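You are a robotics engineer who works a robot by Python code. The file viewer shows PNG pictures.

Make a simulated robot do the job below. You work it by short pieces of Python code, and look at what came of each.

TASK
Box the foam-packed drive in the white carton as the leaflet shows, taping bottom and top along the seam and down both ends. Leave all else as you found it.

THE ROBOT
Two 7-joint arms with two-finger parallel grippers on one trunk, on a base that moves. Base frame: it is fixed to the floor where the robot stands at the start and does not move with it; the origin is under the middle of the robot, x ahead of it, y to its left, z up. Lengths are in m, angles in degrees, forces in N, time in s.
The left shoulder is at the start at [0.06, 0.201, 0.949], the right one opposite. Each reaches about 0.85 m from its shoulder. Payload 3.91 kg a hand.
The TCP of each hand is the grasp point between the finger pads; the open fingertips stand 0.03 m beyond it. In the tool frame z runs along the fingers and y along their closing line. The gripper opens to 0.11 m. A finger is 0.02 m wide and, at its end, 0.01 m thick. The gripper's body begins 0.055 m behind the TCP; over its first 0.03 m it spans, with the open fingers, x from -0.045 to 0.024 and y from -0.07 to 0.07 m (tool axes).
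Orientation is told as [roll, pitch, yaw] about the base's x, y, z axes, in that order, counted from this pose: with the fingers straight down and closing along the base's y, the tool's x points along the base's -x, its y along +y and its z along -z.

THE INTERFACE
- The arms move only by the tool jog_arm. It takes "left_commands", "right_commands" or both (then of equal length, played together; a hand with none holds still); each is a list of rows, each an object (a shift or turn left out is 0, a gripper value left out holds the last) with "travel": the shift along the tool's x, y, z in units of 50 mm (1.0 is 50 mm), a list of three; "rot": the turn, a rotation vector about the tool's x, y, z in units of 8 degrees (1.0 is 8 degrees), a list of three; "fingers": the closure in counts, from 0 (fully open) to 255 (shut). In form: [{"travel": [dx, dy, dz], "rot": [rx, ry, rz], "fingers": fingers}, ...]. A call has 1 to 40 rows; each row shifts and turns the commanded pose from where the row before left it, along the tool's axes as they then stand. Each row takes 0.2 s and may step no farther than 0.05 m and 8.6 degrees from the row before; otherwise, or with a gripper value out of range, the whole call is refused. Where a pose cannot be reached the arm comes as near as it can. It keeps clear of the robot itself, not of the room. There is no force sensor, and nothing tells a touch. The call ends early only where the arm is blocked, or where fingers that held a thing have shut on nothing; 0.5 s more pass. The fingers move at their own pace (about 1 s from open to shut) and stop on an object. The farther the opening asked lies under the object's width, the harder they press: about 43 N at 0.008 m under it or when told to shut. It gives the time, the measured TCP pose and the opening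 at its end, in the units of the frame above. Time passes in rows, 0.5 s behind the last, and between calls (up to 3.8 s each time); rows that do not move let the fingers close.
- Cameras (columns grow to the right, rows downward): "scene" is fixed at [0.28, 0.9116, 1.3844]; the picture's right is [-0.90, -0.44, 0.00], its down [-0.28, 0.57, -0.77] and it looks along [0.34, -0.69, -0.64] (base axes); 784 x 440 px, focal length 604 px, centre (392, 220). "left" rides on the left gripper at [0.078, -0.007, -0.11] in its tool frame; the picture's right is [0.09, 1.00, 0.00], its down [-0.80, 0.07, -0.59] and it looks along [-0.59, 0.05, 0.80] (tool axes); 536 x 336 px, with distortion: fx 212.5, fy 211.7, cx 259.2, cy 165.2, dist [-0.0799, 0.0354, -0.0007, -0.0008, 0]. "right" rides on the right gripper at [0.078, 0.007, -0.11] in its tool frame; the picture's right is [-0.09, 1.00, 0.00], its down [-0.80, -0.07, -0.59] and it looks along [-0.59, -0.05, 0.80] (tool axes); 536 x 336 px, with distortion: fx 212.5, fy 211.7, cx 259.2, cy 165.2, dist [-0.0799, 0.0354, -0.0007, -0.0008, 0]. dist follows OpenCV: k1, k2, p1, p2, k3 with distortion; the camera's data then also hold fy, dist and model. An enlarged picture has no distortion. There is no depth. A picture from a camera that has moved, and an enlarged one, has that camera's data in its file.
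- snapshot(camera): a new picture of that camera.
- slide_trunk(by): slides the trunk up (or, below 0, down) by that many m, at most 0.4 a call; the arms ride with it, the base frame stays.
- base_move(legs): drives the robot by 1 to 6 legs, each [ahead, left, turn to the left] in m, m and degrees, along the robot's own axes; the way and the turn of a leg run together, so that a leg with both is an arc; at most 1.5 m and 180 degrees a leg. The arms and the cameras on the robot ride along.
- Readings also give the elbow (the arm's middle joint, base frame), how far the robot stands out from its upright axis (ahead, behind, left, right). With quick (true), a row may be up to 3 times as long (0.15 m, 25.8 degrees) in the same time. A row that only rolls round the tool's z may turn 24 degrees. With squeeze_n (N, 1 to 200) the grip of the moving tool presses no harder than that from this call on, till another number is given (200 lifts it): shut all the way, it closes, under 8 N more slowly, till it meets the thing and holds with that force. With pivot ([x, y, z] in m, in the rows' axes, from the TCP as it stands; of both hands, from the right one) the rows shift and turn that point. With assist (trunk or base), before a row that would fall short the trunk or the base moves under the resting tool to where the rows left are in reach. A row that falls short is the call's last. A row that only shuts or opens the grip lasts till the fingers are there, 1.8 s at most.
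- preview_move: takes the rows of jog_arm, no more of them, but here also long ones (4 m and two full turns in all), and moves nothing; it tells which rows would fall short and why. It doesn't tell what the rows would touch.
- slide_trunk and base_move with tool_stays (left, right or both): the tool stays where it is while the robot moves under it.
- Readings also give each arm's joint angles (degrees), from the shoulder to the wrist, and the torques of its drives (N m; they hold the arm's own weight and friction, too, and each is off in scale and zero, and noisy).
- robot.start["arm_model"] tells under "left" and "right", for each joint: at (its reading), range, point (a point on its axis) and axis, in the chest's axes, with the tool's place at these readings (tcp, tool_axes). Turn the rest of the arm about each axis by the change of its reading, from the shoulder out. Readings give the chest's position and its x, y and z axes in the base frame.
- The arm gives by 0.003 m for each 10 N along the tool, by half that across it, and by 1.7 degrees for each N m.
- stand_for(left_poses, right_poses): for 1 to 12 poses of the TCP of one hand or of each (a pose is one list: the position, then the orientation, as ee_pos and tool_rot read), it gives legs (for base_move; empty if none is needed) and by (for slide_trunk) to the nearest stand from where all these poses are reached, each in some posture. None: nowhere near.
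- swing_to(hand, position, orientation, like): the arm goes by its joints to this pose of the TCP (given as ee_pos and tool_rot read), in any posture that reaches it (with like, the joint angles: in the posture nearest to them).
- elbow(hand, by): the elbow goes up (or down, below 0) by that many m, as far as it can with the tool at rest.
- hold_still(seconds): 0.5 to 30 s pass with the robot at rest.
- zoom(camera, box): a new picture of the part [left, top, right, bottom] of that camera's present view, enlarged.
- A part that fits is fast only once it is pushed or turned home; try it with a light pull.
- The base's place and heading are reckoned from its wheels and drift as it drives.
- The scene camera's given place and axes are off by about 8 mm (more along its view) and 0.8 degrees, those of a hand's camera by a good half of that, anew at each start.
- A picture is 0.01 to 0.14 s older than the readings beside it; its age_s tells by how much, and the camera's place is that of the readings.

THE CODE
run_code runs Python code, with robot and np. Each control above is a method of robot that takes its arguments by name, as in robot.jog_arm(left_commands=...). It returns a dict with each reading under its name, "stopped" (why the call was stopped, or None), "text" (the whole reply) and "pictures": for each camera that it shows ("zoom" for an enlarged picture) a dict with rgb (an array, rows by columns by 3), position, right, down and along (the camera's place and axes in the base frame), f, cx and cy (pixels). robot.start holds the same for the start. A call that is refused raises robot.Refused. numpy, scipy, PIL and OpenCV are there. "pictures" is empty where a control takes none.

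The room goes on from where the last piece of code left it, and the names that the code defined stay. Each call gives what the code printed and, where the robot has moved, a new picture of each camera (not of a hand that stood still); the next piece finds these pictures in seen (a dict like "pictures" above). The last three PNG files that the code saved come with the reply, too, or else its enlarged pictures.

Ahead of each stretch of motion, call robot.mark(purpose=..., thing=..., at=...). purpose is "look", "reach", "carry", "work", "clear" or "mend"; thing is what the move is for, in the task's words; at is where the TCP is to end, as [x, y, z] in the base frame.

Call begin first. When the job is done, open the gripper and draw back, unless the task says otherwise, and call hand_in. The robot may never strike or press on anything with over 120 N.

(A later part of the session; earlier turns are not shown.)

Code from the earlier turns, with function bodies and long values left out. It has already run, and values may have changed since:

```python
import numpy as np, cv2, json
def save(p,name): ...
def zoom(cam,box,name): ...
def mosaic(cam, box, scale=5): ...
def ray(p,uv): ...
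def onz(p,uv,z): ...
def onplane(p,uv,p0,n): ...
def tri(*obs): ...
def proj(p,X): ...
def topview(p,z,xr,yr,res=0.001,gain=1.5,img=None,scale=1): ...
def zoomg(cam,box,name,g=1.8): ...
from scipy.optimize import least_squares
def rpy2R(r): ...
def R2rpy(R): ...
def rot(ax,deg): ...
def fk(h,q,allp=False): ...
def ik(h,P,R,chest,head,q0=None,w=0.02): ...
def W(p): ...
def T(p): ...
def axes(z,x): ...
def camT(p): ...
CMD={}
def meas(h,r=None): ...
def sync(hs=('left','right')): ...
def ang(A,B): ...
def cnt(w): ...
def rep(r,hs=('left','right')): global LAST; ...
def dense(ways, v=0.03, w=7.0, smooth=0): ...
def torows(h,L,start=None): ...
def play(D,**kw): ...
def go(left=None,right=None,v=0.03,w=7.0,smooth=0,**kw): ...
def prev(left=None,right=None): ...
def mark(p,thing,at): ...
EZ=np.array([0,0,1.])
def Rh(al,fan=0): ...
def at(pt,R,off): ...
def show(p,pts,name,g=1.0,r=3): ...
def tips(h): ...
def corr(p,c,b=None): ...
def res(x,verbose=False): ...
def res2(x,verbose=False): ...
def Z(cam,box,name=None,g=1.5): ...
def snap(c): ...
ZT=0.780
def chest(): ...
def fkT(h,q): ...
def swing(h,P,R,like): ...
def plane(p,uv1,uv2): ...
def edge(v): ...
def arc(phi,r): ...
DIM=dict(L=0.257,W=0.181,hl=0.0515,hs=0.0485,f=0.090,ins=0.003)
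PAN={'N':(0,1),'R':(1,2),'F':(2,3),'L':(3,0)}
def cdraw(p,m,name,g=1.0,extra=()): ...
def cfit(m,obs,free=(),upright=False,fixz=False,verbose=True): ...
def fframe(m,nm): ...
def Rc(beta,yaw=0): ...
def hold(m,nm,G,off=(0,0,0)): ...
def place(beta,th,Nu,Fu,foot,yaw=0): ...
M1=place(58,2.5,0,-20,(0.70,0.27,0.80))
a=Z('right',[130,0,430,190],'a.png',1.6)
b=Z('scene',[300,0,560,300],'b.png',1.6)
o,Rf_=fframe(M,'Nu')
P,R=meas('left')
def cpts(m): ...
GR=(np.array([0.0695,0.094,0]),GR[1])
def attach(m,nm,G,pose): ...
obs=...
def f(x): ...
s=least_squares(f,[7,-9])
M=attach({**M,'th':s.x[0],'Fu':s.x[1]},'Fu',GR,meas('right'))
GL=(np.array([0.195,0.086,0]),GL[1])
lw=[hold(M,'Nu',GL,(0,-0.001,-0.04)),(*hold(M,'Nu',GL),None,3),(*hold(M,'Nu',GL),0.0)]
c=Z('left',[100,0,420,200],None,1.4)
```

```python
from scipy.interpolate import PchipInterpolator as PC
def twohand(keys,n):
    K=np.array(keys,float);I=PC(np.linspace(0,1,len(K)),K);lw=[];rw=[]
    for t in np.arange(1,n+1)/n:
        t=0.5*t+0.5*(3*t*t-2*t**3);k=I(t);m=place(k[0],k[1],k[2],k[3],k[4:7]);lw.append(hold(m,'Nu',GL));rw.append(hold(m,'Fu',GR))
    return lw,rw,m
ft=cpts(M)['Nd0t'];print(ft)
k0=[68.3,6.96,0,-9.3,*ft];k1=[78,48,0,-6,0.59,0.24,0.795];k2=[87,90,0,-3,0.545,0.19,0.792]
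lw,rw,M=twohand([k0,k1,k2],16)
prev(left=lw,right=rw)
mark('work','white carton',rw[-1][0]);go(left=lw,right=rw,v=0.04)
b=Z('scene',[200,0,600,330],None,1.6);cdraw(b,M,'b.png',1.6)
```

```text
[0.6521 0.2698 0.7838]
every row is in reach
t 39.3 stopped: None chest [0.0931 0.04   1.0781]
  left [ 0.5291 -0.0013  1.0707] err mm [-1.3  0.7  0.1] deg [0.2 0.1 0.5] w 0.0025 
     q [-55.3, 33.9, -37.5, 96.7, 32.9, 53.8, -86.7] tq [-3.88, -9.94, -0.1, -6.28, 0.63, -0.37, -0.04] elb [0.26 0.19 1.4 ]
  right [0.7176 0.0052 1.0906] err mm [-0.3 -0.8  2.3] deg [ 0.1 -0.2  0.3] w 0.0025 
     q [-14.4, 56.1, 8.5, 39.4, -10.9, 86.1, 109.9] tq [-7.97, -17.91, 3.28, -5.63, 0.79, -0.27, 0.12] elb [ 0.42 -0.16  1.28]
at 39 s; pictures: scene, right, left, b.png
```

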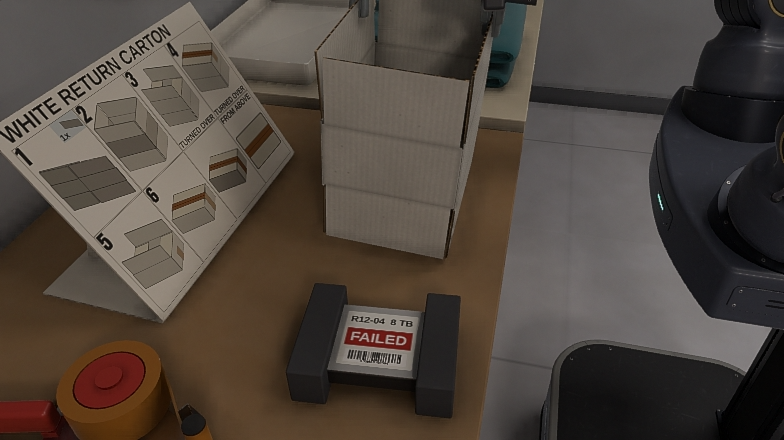

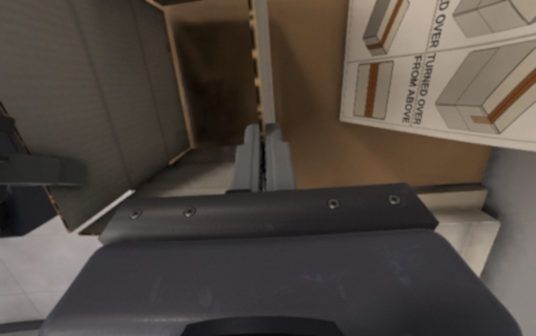

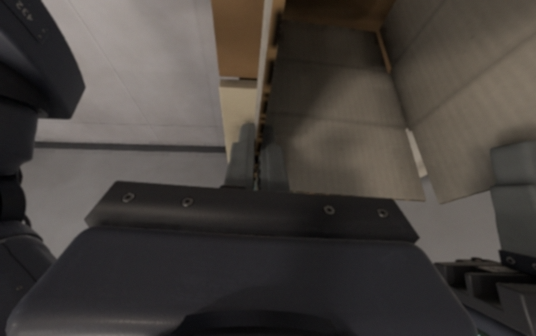

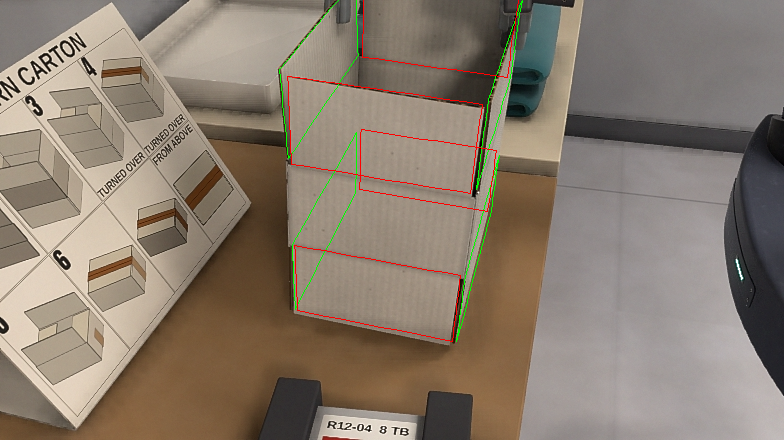

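```python
k3=[89,121,0,-3,0.54,0.14,0.788];k4=[90,91,0,-3,0.53,0.19,0.7815]
lw,rw,_=twohand([k2,k3],7);lw2,rw2,M=twohand([k3,k4],7)
lw+=[lw[-1]]+lw2+[(*lw2[-1],0.03)];rw+=[rw[-1]]+rw2+[rw2[-1]]
txt=robot.preview_move(left_commands=torows('left',[(x[0],x[1],None) for x in lw]),right_commands=torows('right',[(x[0],x[1],None) for x in rw]))['text'];print(txt)
if txt.startswith('every'):
    mark('work','white carton',rw[-1][0]);go(left=lw,right=rw,v=0.04)
    b=Z('scene',[200,0,600,330],None,1.6);cdraw(b,M,'b.png',1.6)
    a=Z('right',[0,0,400,250],None,1.8);cdraw(a,M,'a.png')
```

```text
every row is in reach
t 43.8 stopped: None chest [0.093  0.04   1.0782]
  left [ 0.5293 -0.0008  1.0613] err mm [-0.7  1.2  0.8] deg [0.1 0.3 0.2] w 0.0306 
     q [-52.9, 35.6, -36.1, 95.5, 33.7, 56.3, -86.9] tq [-3.62, -9.12, -0.31, -5.77, 0.45, 0.01, 0.12] elb [0.27 0.19 1.39]
  right [0.7156 0.011  1.0707] err mm [-2.6  1.9  2.3] deg [ 0.1 -0.3  0.3] w 0.0025 
     q [-14.2, 58.8, 7.9, 38.0, -9.8, 87.2, 110.1] tq [-7.3, -18.19, 3.02, -6.09, 0.69, -0.23, 0.07] elb [ 0.43 -0.16  1.27]
at 44 s; pictures: scene, right, left, b.png, a.png
```

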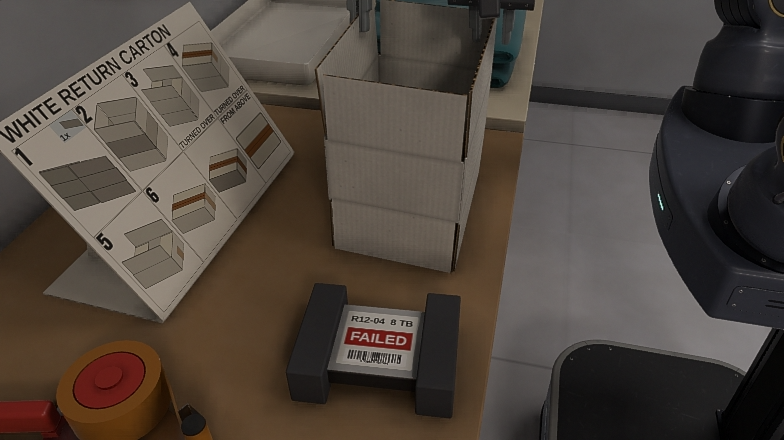

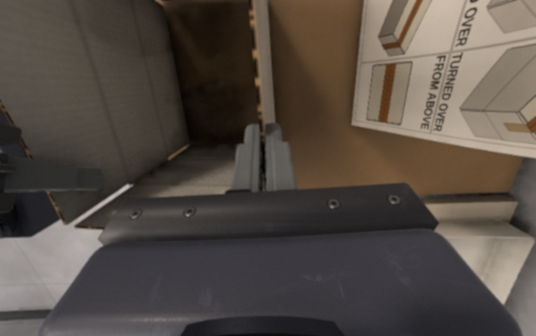

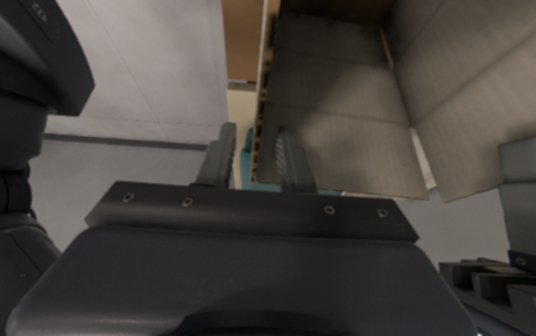

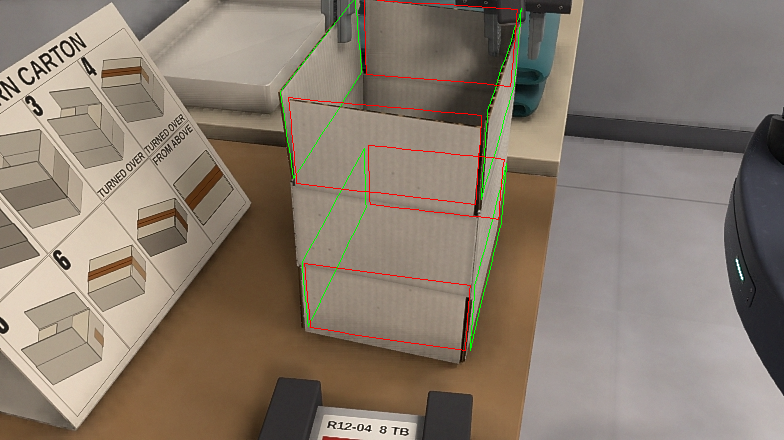

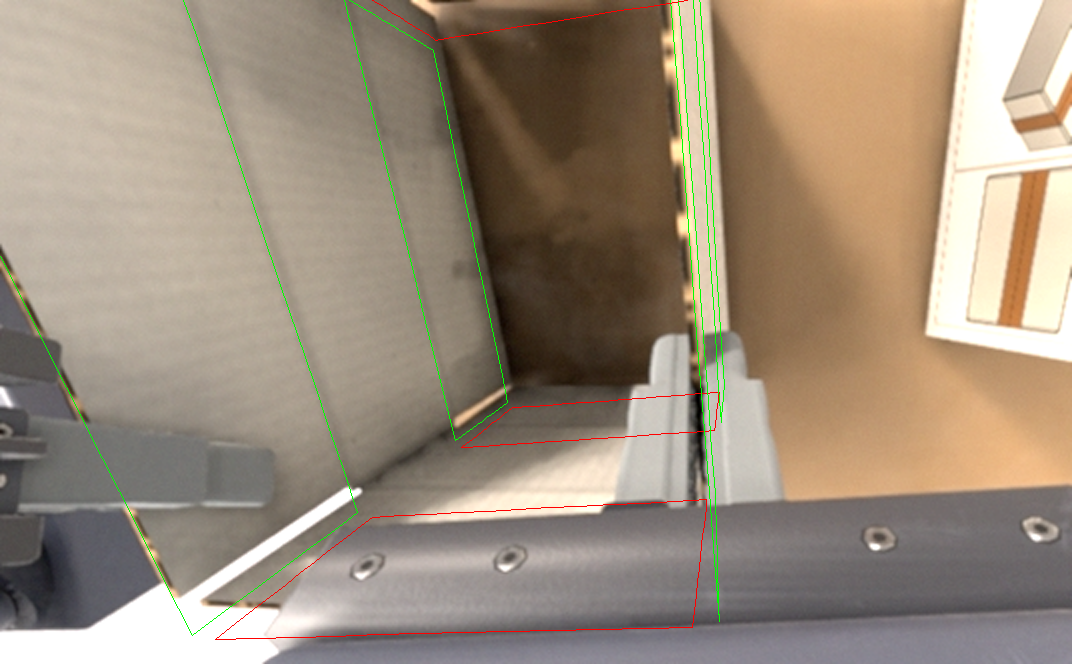

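```python
b=Z('scene',[290,50,520,285],'b.png',2.0);c=Z('left',[200,0,536,220],'c.png',1.8)
```

```text
at 44 s; pictures: b.png, c.png
```

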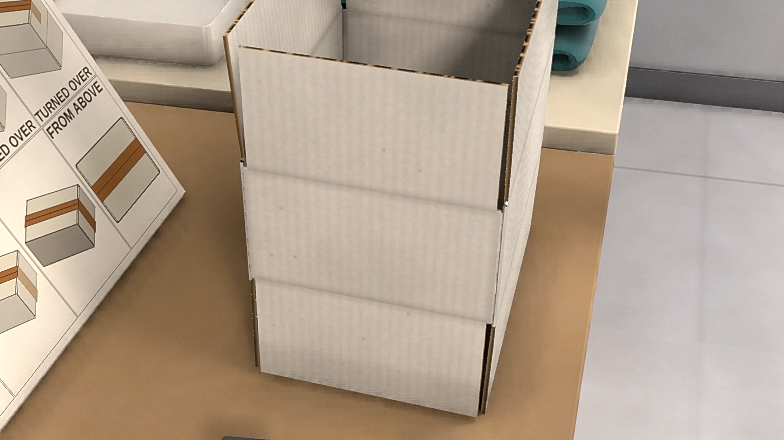

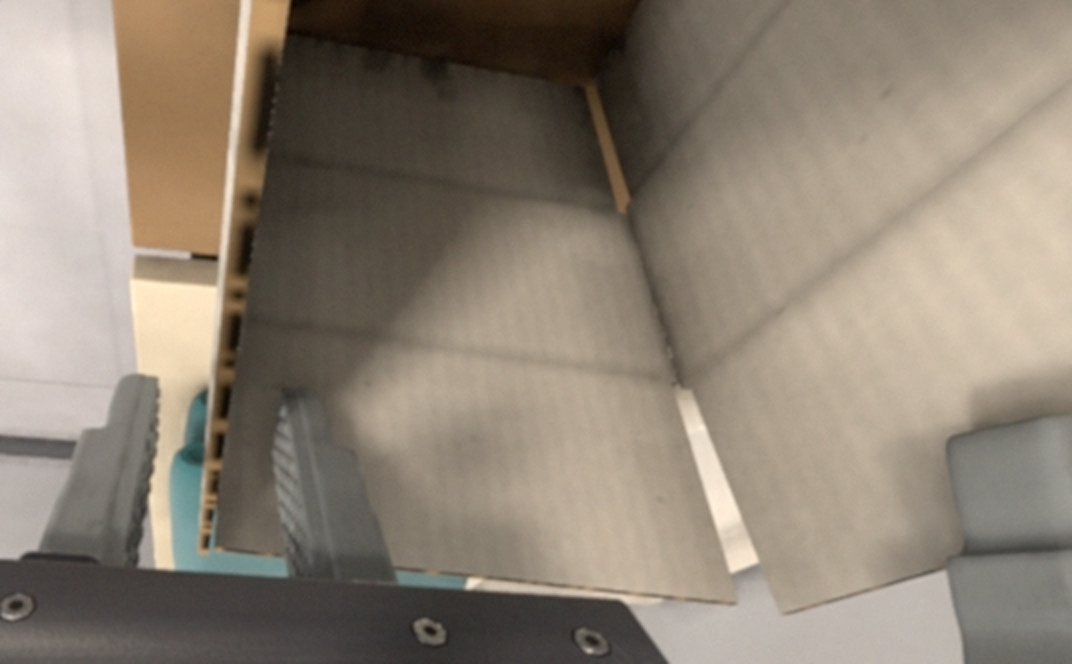

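```python
obs=[(b,dict(Lu3t=(239,46),Lu0t=(507,84),Ld3t=(261,372),Ld0t=(476,416),Nd0t=(483,415),Nu0t=(514,72),Fu3t=(225,35),Lu0h=(498,208),Ld0h=(486,323),Ld3h=(256,280))),
(c,dict(Nu1t=(204,552),Ru1t=(217,550),Ru2t=(736,603),Fu2t=(785,613),Rd2t=(585,84),Ru2h=(676,388))),(a,dict(Nu1t=(178,596),Ru1t=(203,603),Nd1t=(508,384)))]
M=cfit(M,obs,['th','Fu','Nu','L','W','ins'])
```

```text
res mm [ 0.2 -1.2  0.5 -0.6  0.3 -1.1  0.  -0.   0.4  0.5  0.9  2.2  0.7 -0.2 -1.4  0.3 -0.8  0.5 -0.6 -0.3  0.7 -0.1  0.2 -0.2  1.3  0.8  0.5 -0.3  0.1
  1.  -1.7 -3.8  0.4  1.5 -0.8  1.3 -0.4 -1. ]
{'P': array([0.5312, 0.212 , 0.9221]), 'R': array([[-0.0031,  0.9997, -0.0227],
       [-1.    , -0.0033, -0.0088],
       [-0.0089,  0.0227,  0.9997]]), 'th': np.float64(87.6536), 'Nu': np.float64(0.9557), 'Fu': np.float64(-3.5537), 'L': np.float64(0.2621), 'W': np.float64(0.1803), 'ins': np.float64(0.0037)}
at 44 s; pictures: none, as the robot has not moved
```

```python
def upright(m):
    n=dict(m);ex=m['R'][:,0];n['R']=Rc(90,np.degrees(np.arctan2(ex[0],-ex[1])));ft=cpts(m)['Nd0t'];n['P']=m['P']+ft-cpts(n)['Nd0t'];n['P'][2]=ZT+0.1415;return n
M=upright(M)
def push(m,nm,phi,R,s=0.5,r=0.065,gap=0.0,hw=(0.01,0.01),ds=0):
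    # TCP so that the closed fingertip touches the flap's outer face; rolling contact, tip centre at radius r when flat on
    i,j=PAN[nm[0]];o=cpts(m);A,B=o[f'{nm}{i}c'],o[f'{nm}{j}c'];e=(B-A)/np.linalg.norm(B-A);inn=np.cross(EZ,e)
    a=np.radians(phi);d=np.cos(a)*EZ+np.sin(a)*inn;n=np.sin(a)*EZ-np.cos(a)*inn
    cs=[R@np.array([sx*hw[0],sy*hw[1],0]) for sx in(-1,1) for sy in(-1,1)];c=min(cs,key=lambda x:x@n)
    cp=c-e*(c@e);rr=r+np.sign(cp@d)*0.01
    return A+(B-A)*s+ds*e+rr*d+(0.0014+gap)*n-cp-0.03*R[:,2]
RL=Rh(90,-35);RR=Rh(90,35);print(RL[:,2],RR[:,2])
pl=push(M,'Lu',0,RL,gap=0.012);pr=push(M,'Ru',0,RR,gap=0.012);print(pl,pr)
Pl,Rl=CMD['left'];Pr,Rr=CMD['right']
lw=[(Pl-0.02*Rl[:,2],Rl,None,2),(Pl-0.06*Rl[:,2],Rl),(np.r_[pl[:2],1.115],RL,0.0),(pl,RL)]
rw=[(Pr,Rr,0.03),(Pr-0.045*Rr[:,2],Rr),(np.r_[pr[:2],1.115],RR,0.0),(pr,RR)]
prev(left=lw+[(push(M,'Lu',p,RL),RL) for p in(45,90,130)],right=rw+[(push(M,'Ru',p,RR),RR) for p in(45,90,130)])
mark('reach','white carton',pr);go(left=lw,right=rw,v=0.035,smooth=1)
b=Z('scene',[250,0,560,285],None,2.0);c=Z('left',[60,0,460,220],None,1.6);a=Z('right',[60,0,460,220],None,1.6)
M['Fu']=-6;cdraw(b,M,'b.png',1.8);cdraw(a,M,'a.png');cdraw(c,M,'c.png')
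```

```text
[ 0.     -0.5736 -0.8192] [ 0.      0.5736 -0.8192]
[0.6255 0.2499 1.0638] [ 0.6227 -0.0934  1.0638]
every row is in reach
t 46.9 stopped: None chest [0.093  0.04   1.0781]
  left [0.6255 0.25   1.0634] err mm [-0.   0.1 -0.4] deg [-0.2 -0.2 -0.1] w 0.0 
     q [-15.3, 37.0, -38.2, 75.7, 36.8, 81.2, -116.5] tq [-5.41, -11.82, -0.24, -5.32, 0.55, 0.28, 0.16] elb [0.35 0.28 1.35]
  right [ 0.621  -0.0902  1.0659] err mm [-1.7  3.2  2.1] deg [ 0.  -0.1 -0.1] w 0.0 
     q [10.8, 33.2, 17.8, 80.8, 5.9, 65.9, 91.9] tq [-5.94, -13.78, 4.19, -5.35, 0.61, -0.04, 0.05] elb [ 0.33 -0.29  1.33]
at 47 s; pictures: scene, right, left, b.png, a.png, c.png
```

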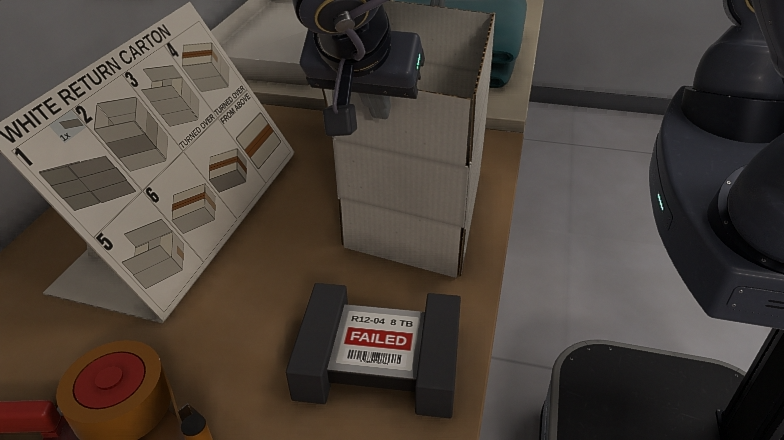

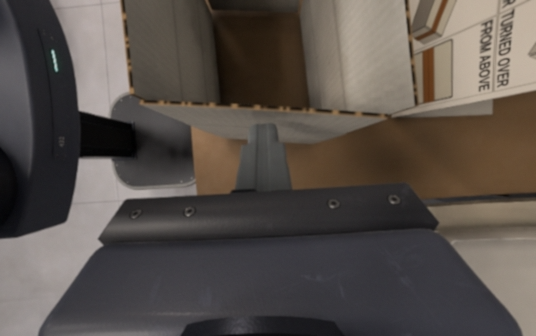

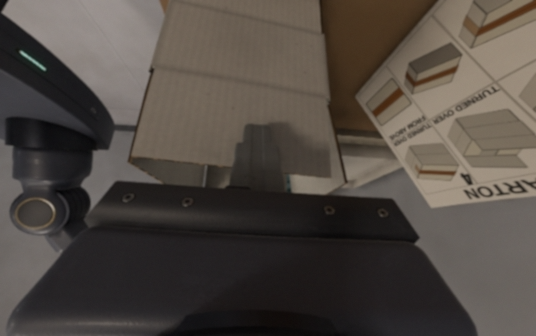

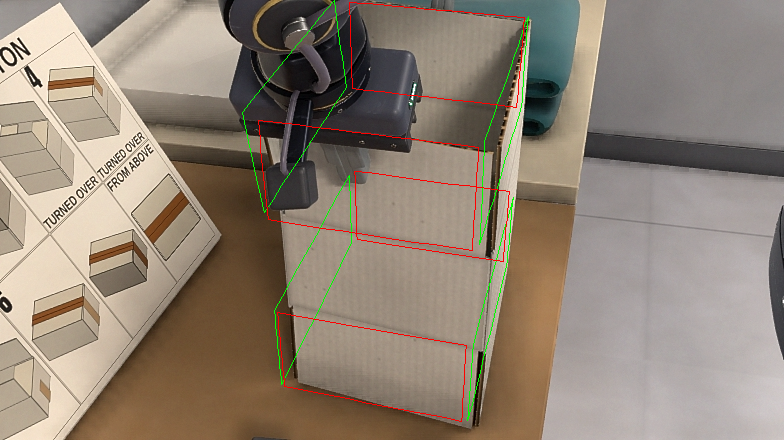

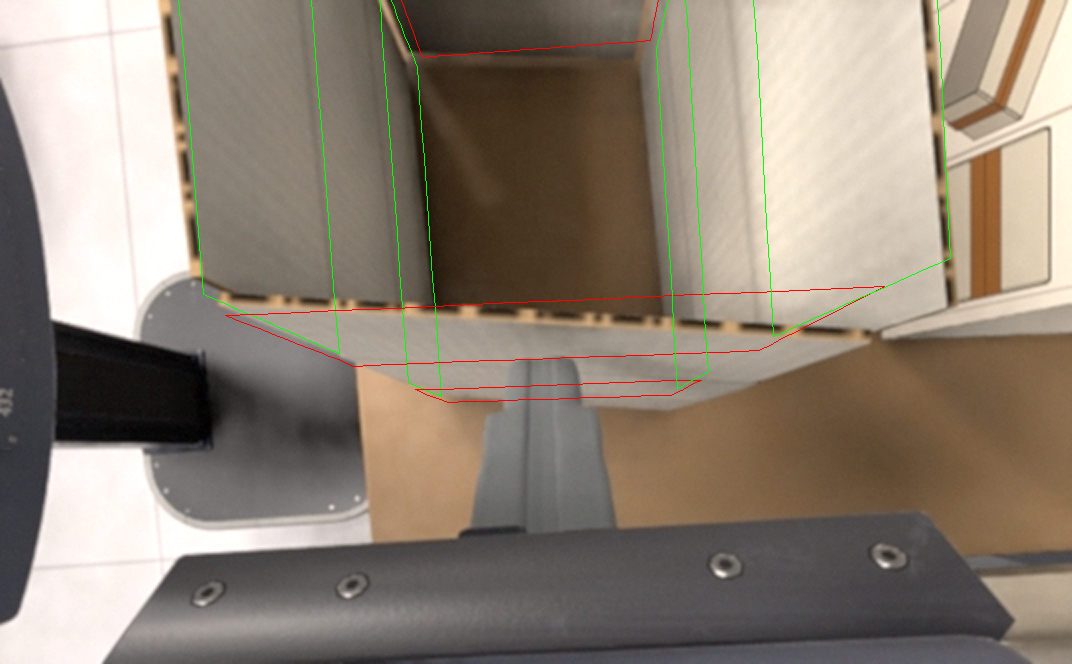

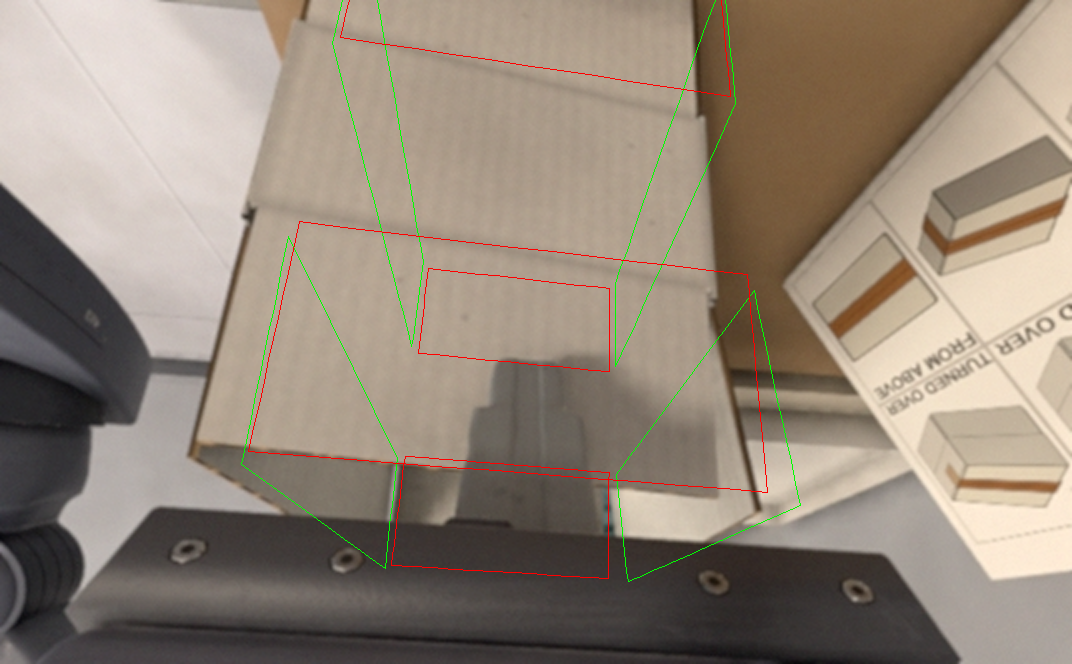

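```python
obs=[(b,dict(Ld3t=(299,382),Ld0t=(469,427),Nd0t=(476,426),Lu0t=(492,153),Nu0t=(500,145),Ru1t=(525,19))),
(c,dict(Lu0t=(199,441),Lu3t=(717,497),Nu0t=(192,457),Fu3t=(759,511),Lu0h=(257,209),Lu3h=(708,292))),(a,dict(Nu1t=(197,276),Ru1t=(220,297),Ru2t=(868,337),Fu2t=(953,304)))]
M=cfit(M,obs,['th','Fu','Nu','Lu','Ru','L','W','ins'],upright=True)
```

```text
res mm [ 1.7 -0.9  2.3  0.   0.9  1.  -0.7 -0.4 -1.1  0.8 -0.3 -0.8  0.6  0.7  1.1  0.4 -0.1 -0.1  0.5 -0.4  2.  -1.  -1.4 -1.4 -0.9 -0.5 -0.7  0.5  1.6
 -0.5 -0.4  0.3]
{'P': array([0.5243, 0.2203, 0.9223]), 'R': array([[ 0.0355,  0.9994, -0.    ],
       [-0.9994,  0.0355, -0.    ],
       [ 0.    ,  0.    ,  1.    ]]), 'th': np.float64(79.8276), 'Nu': np.float64(0.1214), 'Fu': np.float64(-8.399), 'L': np.float64(0.2636), 'W': np.float64(0.178), 'ins': np.float64(0.0031), 'Lu': np.float64(-0.6194), 'Ru': np.float64(-0.6404)}
at 47 s; pictures: none, as the robot has not moved
```

```python
DIM.update(L=0.261,W=0.179)
def centre(m):
    o=cpts(m);return np.mean([o[k] for k in('Nu0c','Nu1c','Fu2c','Fu3c')],0)
def sq(c,yaw=0,z=ZT+0.1415,**k):
    R=Rc(90,yaw);return dict(P=np.r_[c[:2],z]-R@[DIM['L']/2,DIM['W']/2,0],R=R,th=90,**k)
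C0=centre(M);print(C0);M=sq(C0)
ph=[0,10,22,35,48,60]
lw=[(push(M,'Lu',0,RL,gap=0.012),RL,0.085,3)]+[(push(M,'Lu',p,RL),RL,None,2 if p<20 else 1) for p in ph]
rw=[(push(M,'Ru',0,RR,gap=0.012),RR,0.085,3)]+[(push(M,'Ru',p,RR),RR) for p in ph]
mark('work','white carton',rw[-1][0]);go(left=lw,right=rw)
M.update(Lu=60,Ru=60,Fu=-8)
b=Z('scene',[250,0,560,285],None,2.0);a=Z('right',[60,0,460,220],None,1.6)
cdraw(b,M,'b.png',1.8);cdraw(a,M,'a.png')
```

```text
[0.617  0.076  0.9738]
t 49.5 stopped: None chest [0.092  0.0385 1.0782]
  left [0.617  0.1719 1.0355] err mm [0.  1.9 6.5] deg [-0.7 -0.1 -0.1] w 0.0846 
     q [-23.5, 39.3, -37.5, 83.5, 40.6, 71.5, -114.2] tq [-4.07, -6.69, 0.4, -2.2, -0.26, -0.48, 0.13] elb [0.35 0.25 1.35]
  right [ 0.6151 -0.0166  1.0338] err mm [-1.9  1.4  4.8] deg [ 0.6 -0.3  0.1] w 0.0848 
     q [3.6, 37.8, 17.5, 85.0, 5.5, 55.4, 97.2] tq [-4.86, -11.15, 3.47, -3.21, 0.0, 0.28, -0.04] elb [ 0.36 -0.27  1.32]
at 50 s; pictures: scene, right, left, b.png, a.png
```

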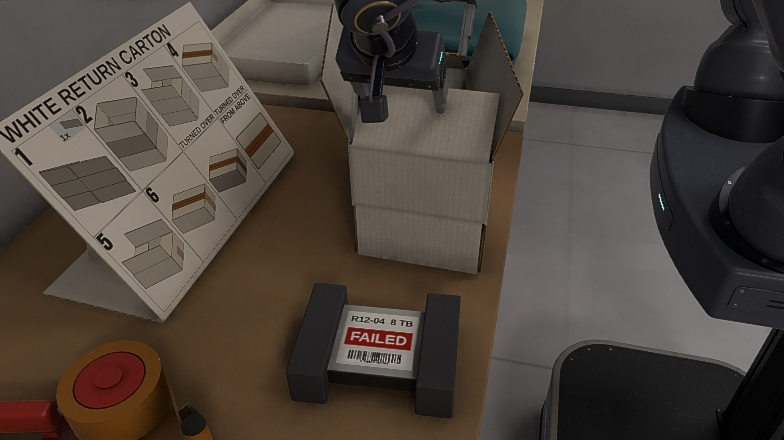

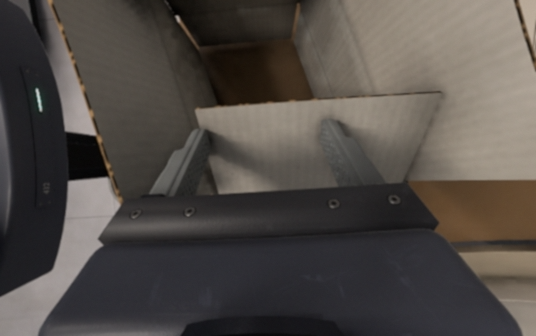

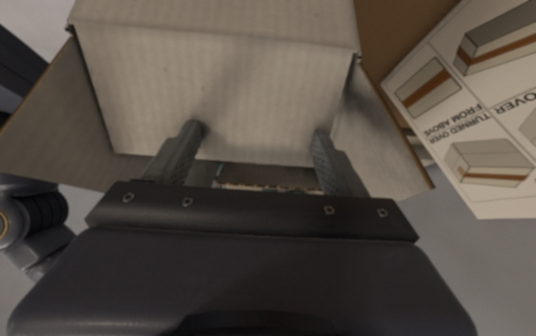

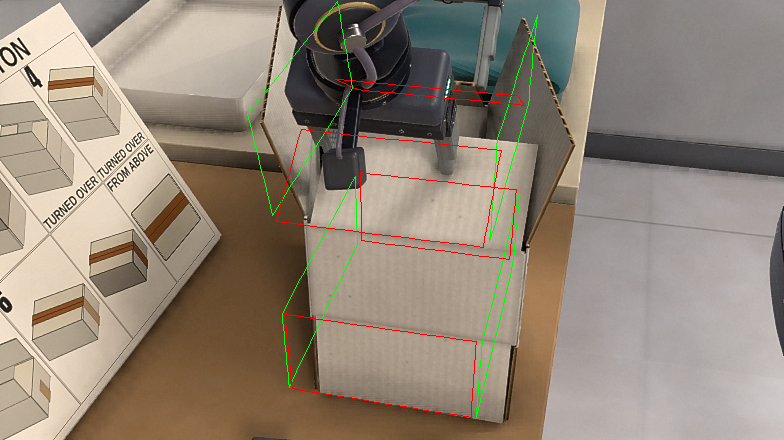

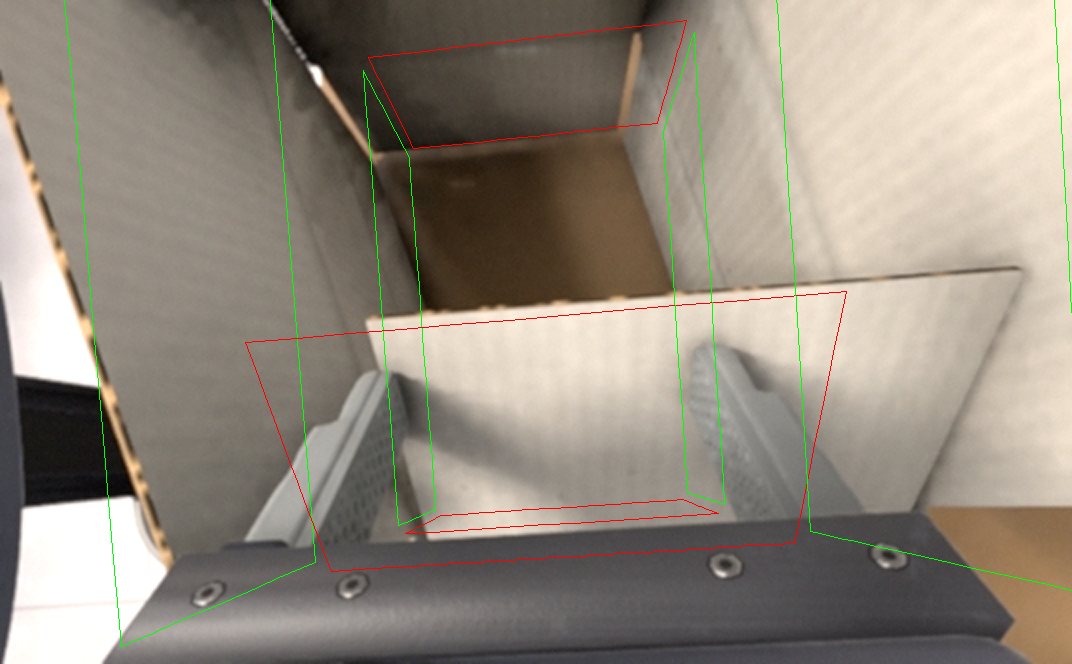

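```python
c=Z('left',[0,0,460,220],'c.png',1.6);b=Z('scene',[250,0,560,285],'b.png',2.0)
```

```text
at 50 s; pictures: c.png, b.png
```

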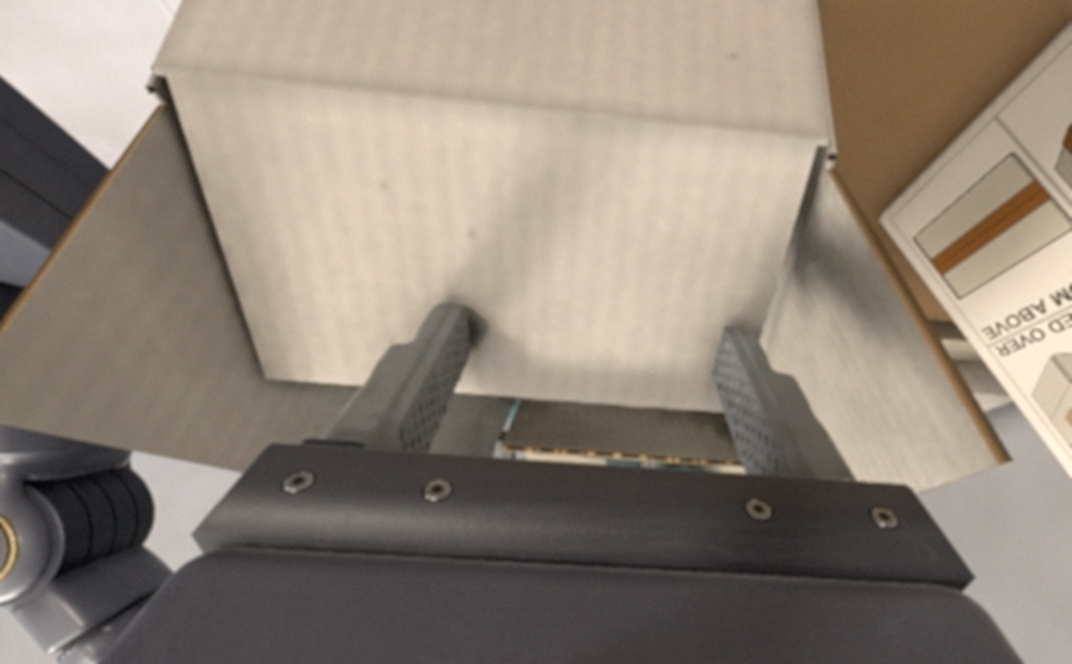

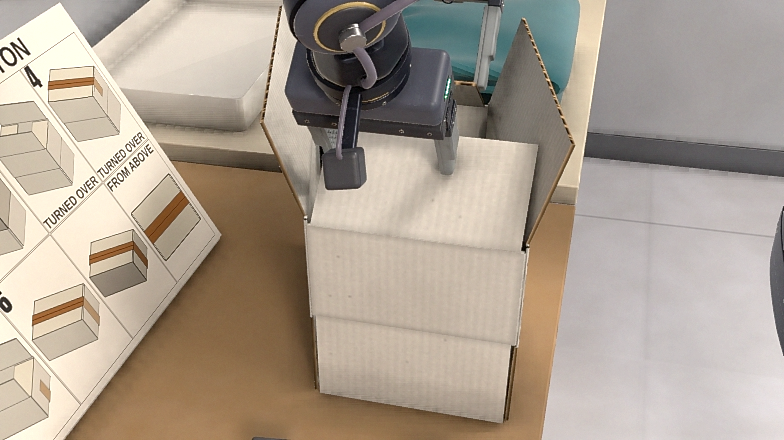

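```python
obs=[(b,dict(Ld3t=(321,391),Ld0t=(502,422),Lu0t=(537,144),Nu0t=(573,143),Nu1t=(524,19),Fu3t=(262,122),Lu0h=(521,250),Ld0h=(510,346),Ld3h=(316,317))),
(c,dict(Lu0t=(265,378),Fu3t=(1007,461),Lu0h=(166,75),Lu3h=(818,146))),(a,dict(Ru1t=(367,319),Ru2t=(1021,268)))]
M=cfit(M,obs,['th','Fu','Nu','Lu','Ru'],upright=True);print(centre(M),np.degrees(np.arctan2(M['R'][0,0],-M['R'][1,0])))
o=cpts(M);print({k:o[k] for k in('Lu0t','Lu3t','Ru1t','Ru2t','Nd0t')})
```

```text
res mm [ 0.9 -0.5  0.4 -1.   0.4  0.2  0.3  2.  -0.6 -0.5  1.1  0.5 -1.   0.3  0.1 -0.7  0.9 -0.9  0.5  0.7  0.9  1.  -0.3 -0.7  1.  -0.7  0.3  0.3 -0.4
  0.6]
{'P': array([0.4984, 0.2041, 0.9209]), 'R': array([[ 0.2626,  0.9649, -0.    ],
       [-0.9649,  0.2626, -0.    ],
       [ 0.    ,  0.    ,  1.    ]]), 'th': np.float64(74.2089), 'Lu': np.float64(50.4724), 'Ru': np.float64(53.6519), 'Fu': np.float64(-18.0354), 'Nu': np.float64(-17.8849)}
[0.6222 0.0773 0.9724] 15.225637576289026
{'Lu0t': array([0.5007, 0.1361, 1.0267]), 'Lu3t': array([0.6737, 0.1343, 1.0267]), 'Ru1t': array([0.5706, 0.0233, 1.0228]), 'Ru2t': array([0.7436, 0.0216, 1.0228]), 'Nd0t': array([0.4978, 0.2008, 0.7794])}
at 50 s; pictures: none, as the robot has not moved
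```

```python
Pl,Pr=CMD['left'][0],CMD['right'][0]
lw=[(Pl+[0.037,0.002,0.003],RL,None,7)];rw=[(Pr+[-0.035,-0.002,0.002],RR)]
mark('mend','white carton',rw[-1][0]);go(left=lw,right=rw,smooth=1)
M=sq(centre(M),Lu=55,Ru=55,Fu=-8)
b=Z('scene',[250,0,560,285],None,2.0);a=Z('right',[60,0,460,220],None,1.6);c=Z('left',[0,0,460,220],None,1.6)
cdraw(b,M,'b.png',1.8);cdraw(a,M,'a.png');cdraw(c,M,'c.png')
```

```text
t 51.6 stopped: None chest [0.0933 0.0391 1.078 ]
  left [0.6533 0.1723 1.0331] err mm [-0.7  0.3  1.1] deg [-0.2  0.3 -0.4] w 0.0848 
     q [-20.2, 44.5, -35.9, 73.8, 40.9, 75.1, -111.7] tq [-5.59, -12.1, 0.38, -6.04, 0.97, -0.05, 0.21] elb [0.37 0.25 1.33]
  right [ 0.5811 -0.0186  1.033 ] err mm [-0.9  1.4  2. ] deg [-0.1 -0.4 -0.1] w 0.0848 
     q [4.1, 32.5, 17.8, 93.8, 6.5, 51.5, 96.9] tq [-6.14, -11.43, 5.19, -4.04, 0.75, 0.26, -0.05] elb [ 0.33 -0.27  1.34]
at 52 s; pictures: scene, right, left, b.png, a.png, c.png
```

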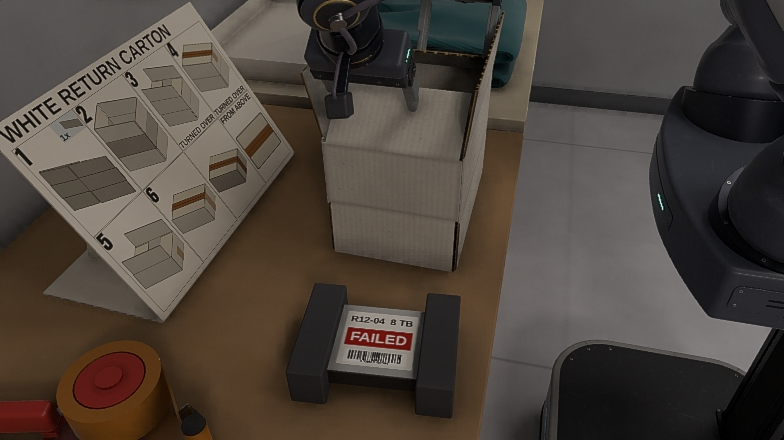

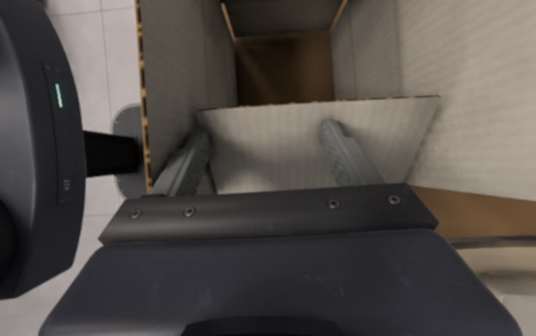

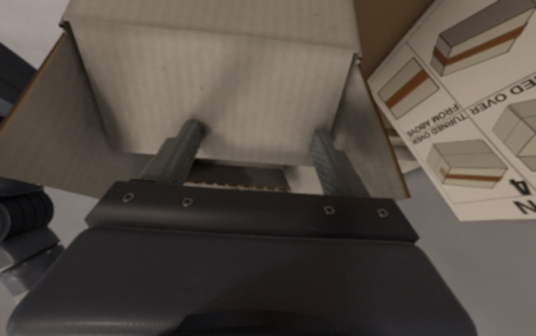

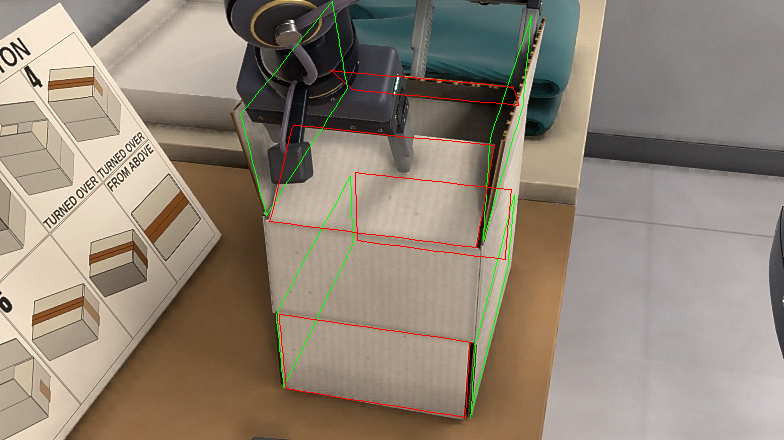

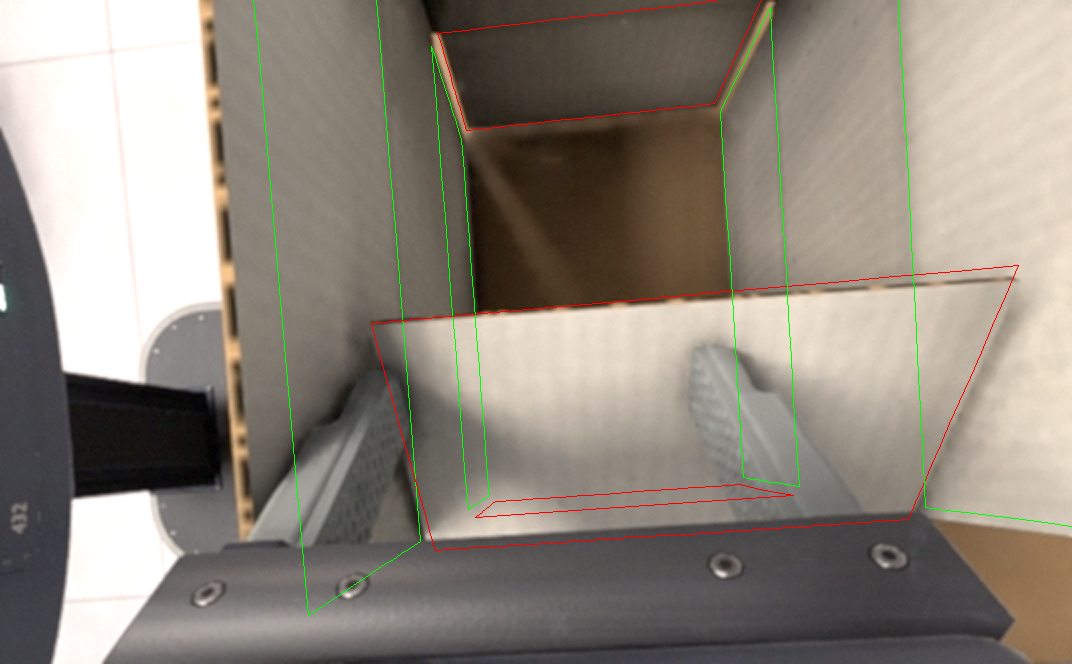

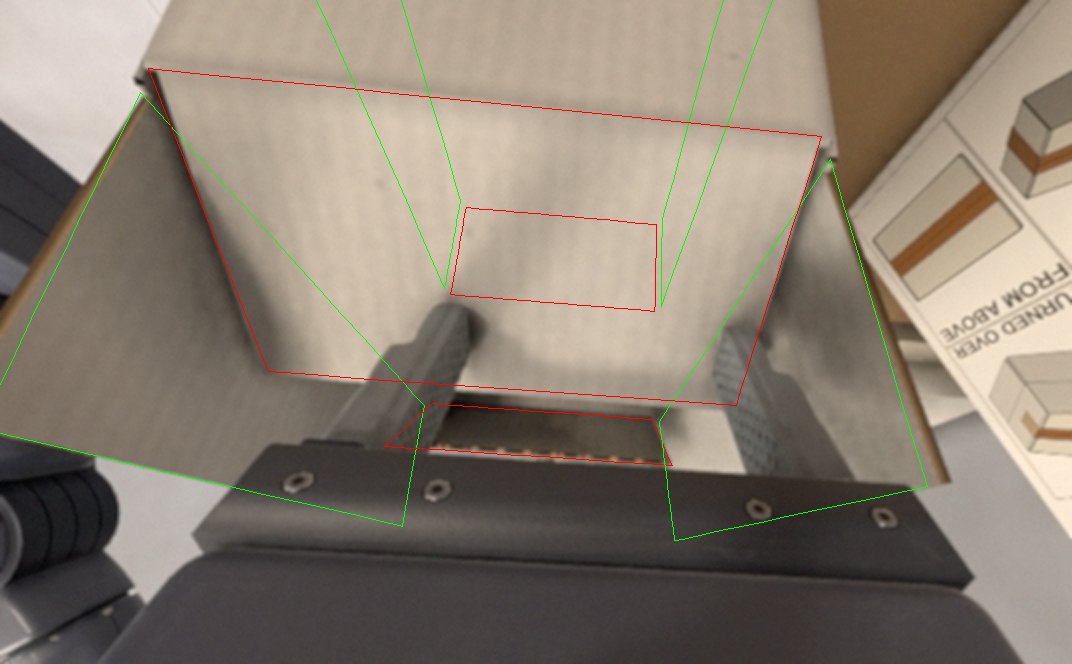

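```python
Pl,Pr=CMD['left'][0],CMD['right'][0];print(push(M,'Lu',56,RL,r=0.07),Pl,push(M,'Ru',56,RR,r=0.07),Pr)
RLt=RL@rot([1,0,0],-2);RRt=RR@rot([1,0,0],2);print((RLt@[0,.05,.03]-RL@[0,.05,.03]),(RRt@[0,-.05,.03]-RR@[0,-.05,.03]))
lw=[];rw=[]
for k in range(7):
    w_=0.085-0.01*min(k+1,6)
    lw.append((Pl+[-0.005*k-0.001,0,0.001],RLt,w_));rw.append((Pr+[0.0055*k+0.001,0,0.001],RRt,w_))
for p in[62,72,82,92]:
    lw.append((push(M,'Lu',p,RL,r=0.07),RL));rw.append((push(M,'Ru',p,RR,r=0.07,ds=-0.005),RR))
mark('work','white carton',rw[-1][0]);go(left=lw,right=rw)
M.update(Lu=92,Ru=92)
b=Z('scene',[250,0,560,285],None,2.0);a=Z('right',[60,0,460,220],None,1.6)
cdraw(b,M,'b.png',1.8);cdraw(a,M,'a.png')
```

```text
[0.6222 0.1693 1.035 ] [0.654 0.172 1.032] [ 0.6222 -0.0147  1.035 ] [ 0.582 -0.02   1.031]
[0.001  0.001  0.0014] [-0.001  -0.001   0.0014]
t 54.3 stopped: None chest [0.0933 0.039  1.0783]
  left [0.6215 0.158  1.0025] err mm [-0.6 -0.2  2.9] deg [ 0.1  0.1 -0.4] w 0.0253 
     q [-22.6, 42.6, -35.5, 84.9, 42.0, 66.9, -115.9] tq [-4.41, -10.3, -0.07, -4.42, 0.28, 0.12, 0.14] elb [0.36 0.24 1.34]
  right [ 0.6167 -0.0038  1.0025] err mm [-0.4 -0.1  2.9] deg [ 0.  -0.2  0.2] w 0.0251 
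     q [2.8, 41.1, 17.5, 86.4, 4.1, 50.9, 97.6] tq [-5.72, -12.24, 4.05, -4.09, 0.38, -0.06, 0.0] elb [ 0.37 -0.26  1.32]
at 54 s; pictures: scene, right, left, b.png, a.png
```

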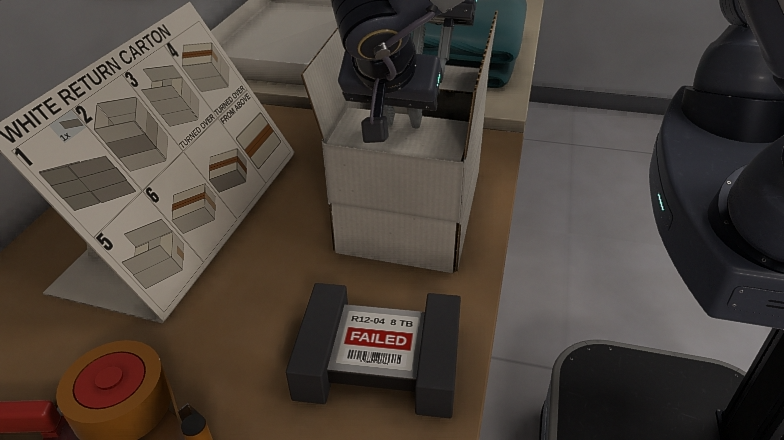

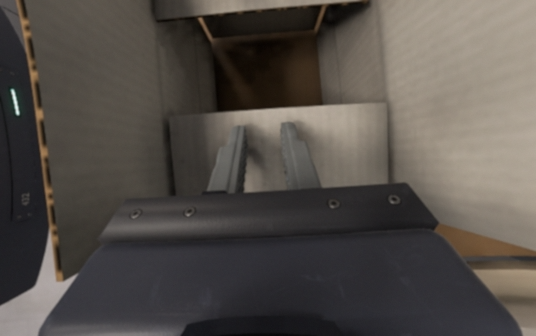

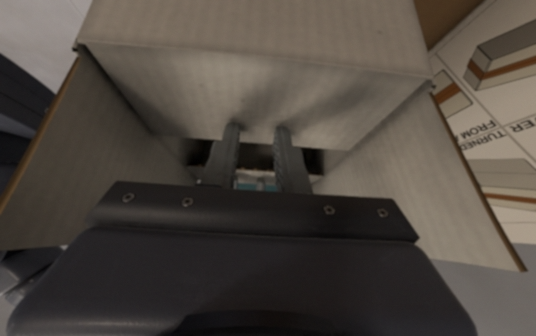

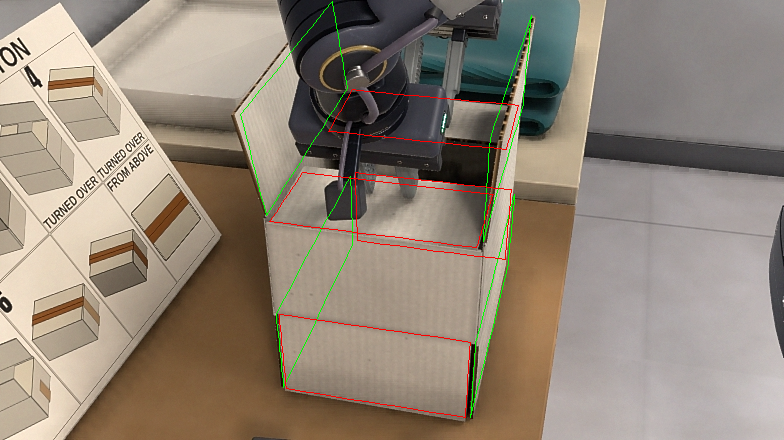

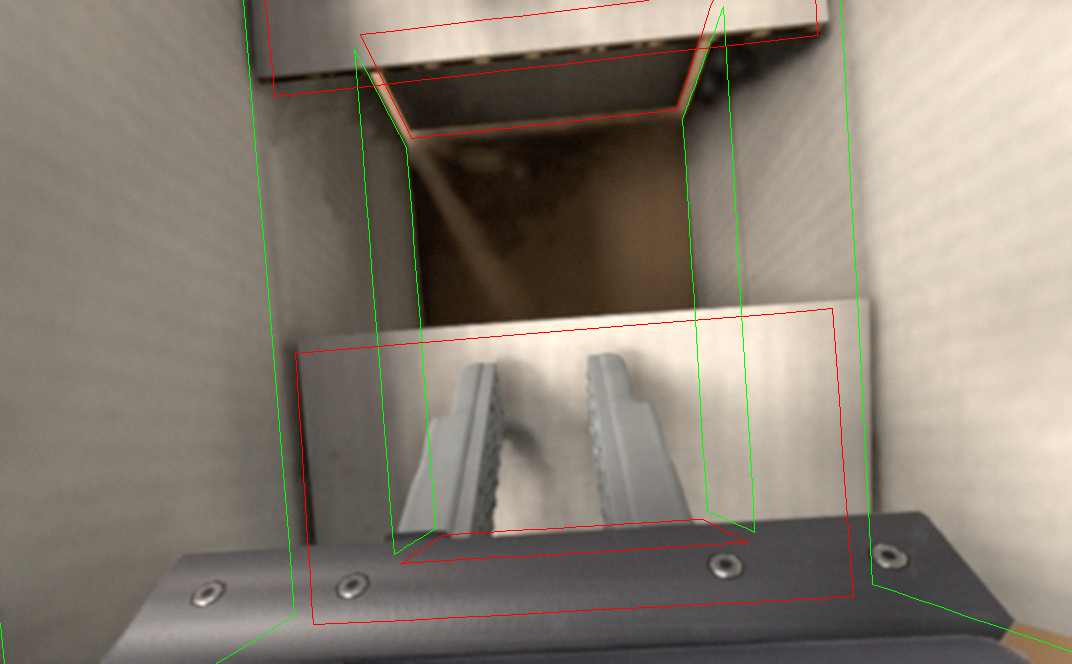

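```python
lw=[];rw=[]
for p,f in[(104,33),(116,30),(128,27),(138,25),(140,25),(140,25),(120,27),(100,30),(78,32)]:
    lw.append((push(M,'Lu',p,Rh(90,-f),r=0.07),Rh(90,-f)));rw.append((push(M,'Ru',p,Rh(90,f),r=0.07,ds=-0.004),Rh(90,f)))
mark('work','white carton',rw[4][0]);go(left=lw,right=rw)
M.update(Lu=90,Ru=90)
b=Z('scene',[250,0,560,285],None,2.0);a=Z('right',[60,0,460,220],None,1.6)
cdraw(b,M,'b.png',1.8);cdraw(a,M,'a.png')
```

```text
t 57.3 stopped: None chest [0.0929 0.0382 1.0776]
  left [0.6208 0.1588 1.0162] err mm [-1.4  0.6  1.6] deg [-0.2 -0.1 -0. ] w 0.0254 
     q [-25.2, 41.4, -37.0, 83.9, 39.0, 67.5, -112.4] tq [-5.52, -11.93, -0.47, -4.77, 0.39, 0.28, 0.16] elb [0.35 0.24 1.35]
  right [ 0.6182 -0.0021  1.0165] err mm [0.  1.5 1.9] deg [-0.1 -0.3 -0.2] w 0.0251 
     q [0.1, 39.7, 16.1, 85.0, 1.6, 53.4, 101.4] tq [-5.89, -14.27, 4.49, -4.85, 0.54, -0.13, 0.01] elb [ 0.37 -0.25  1.32]
at 57 s; pictures: scene, right, left, b.png, a.png
```

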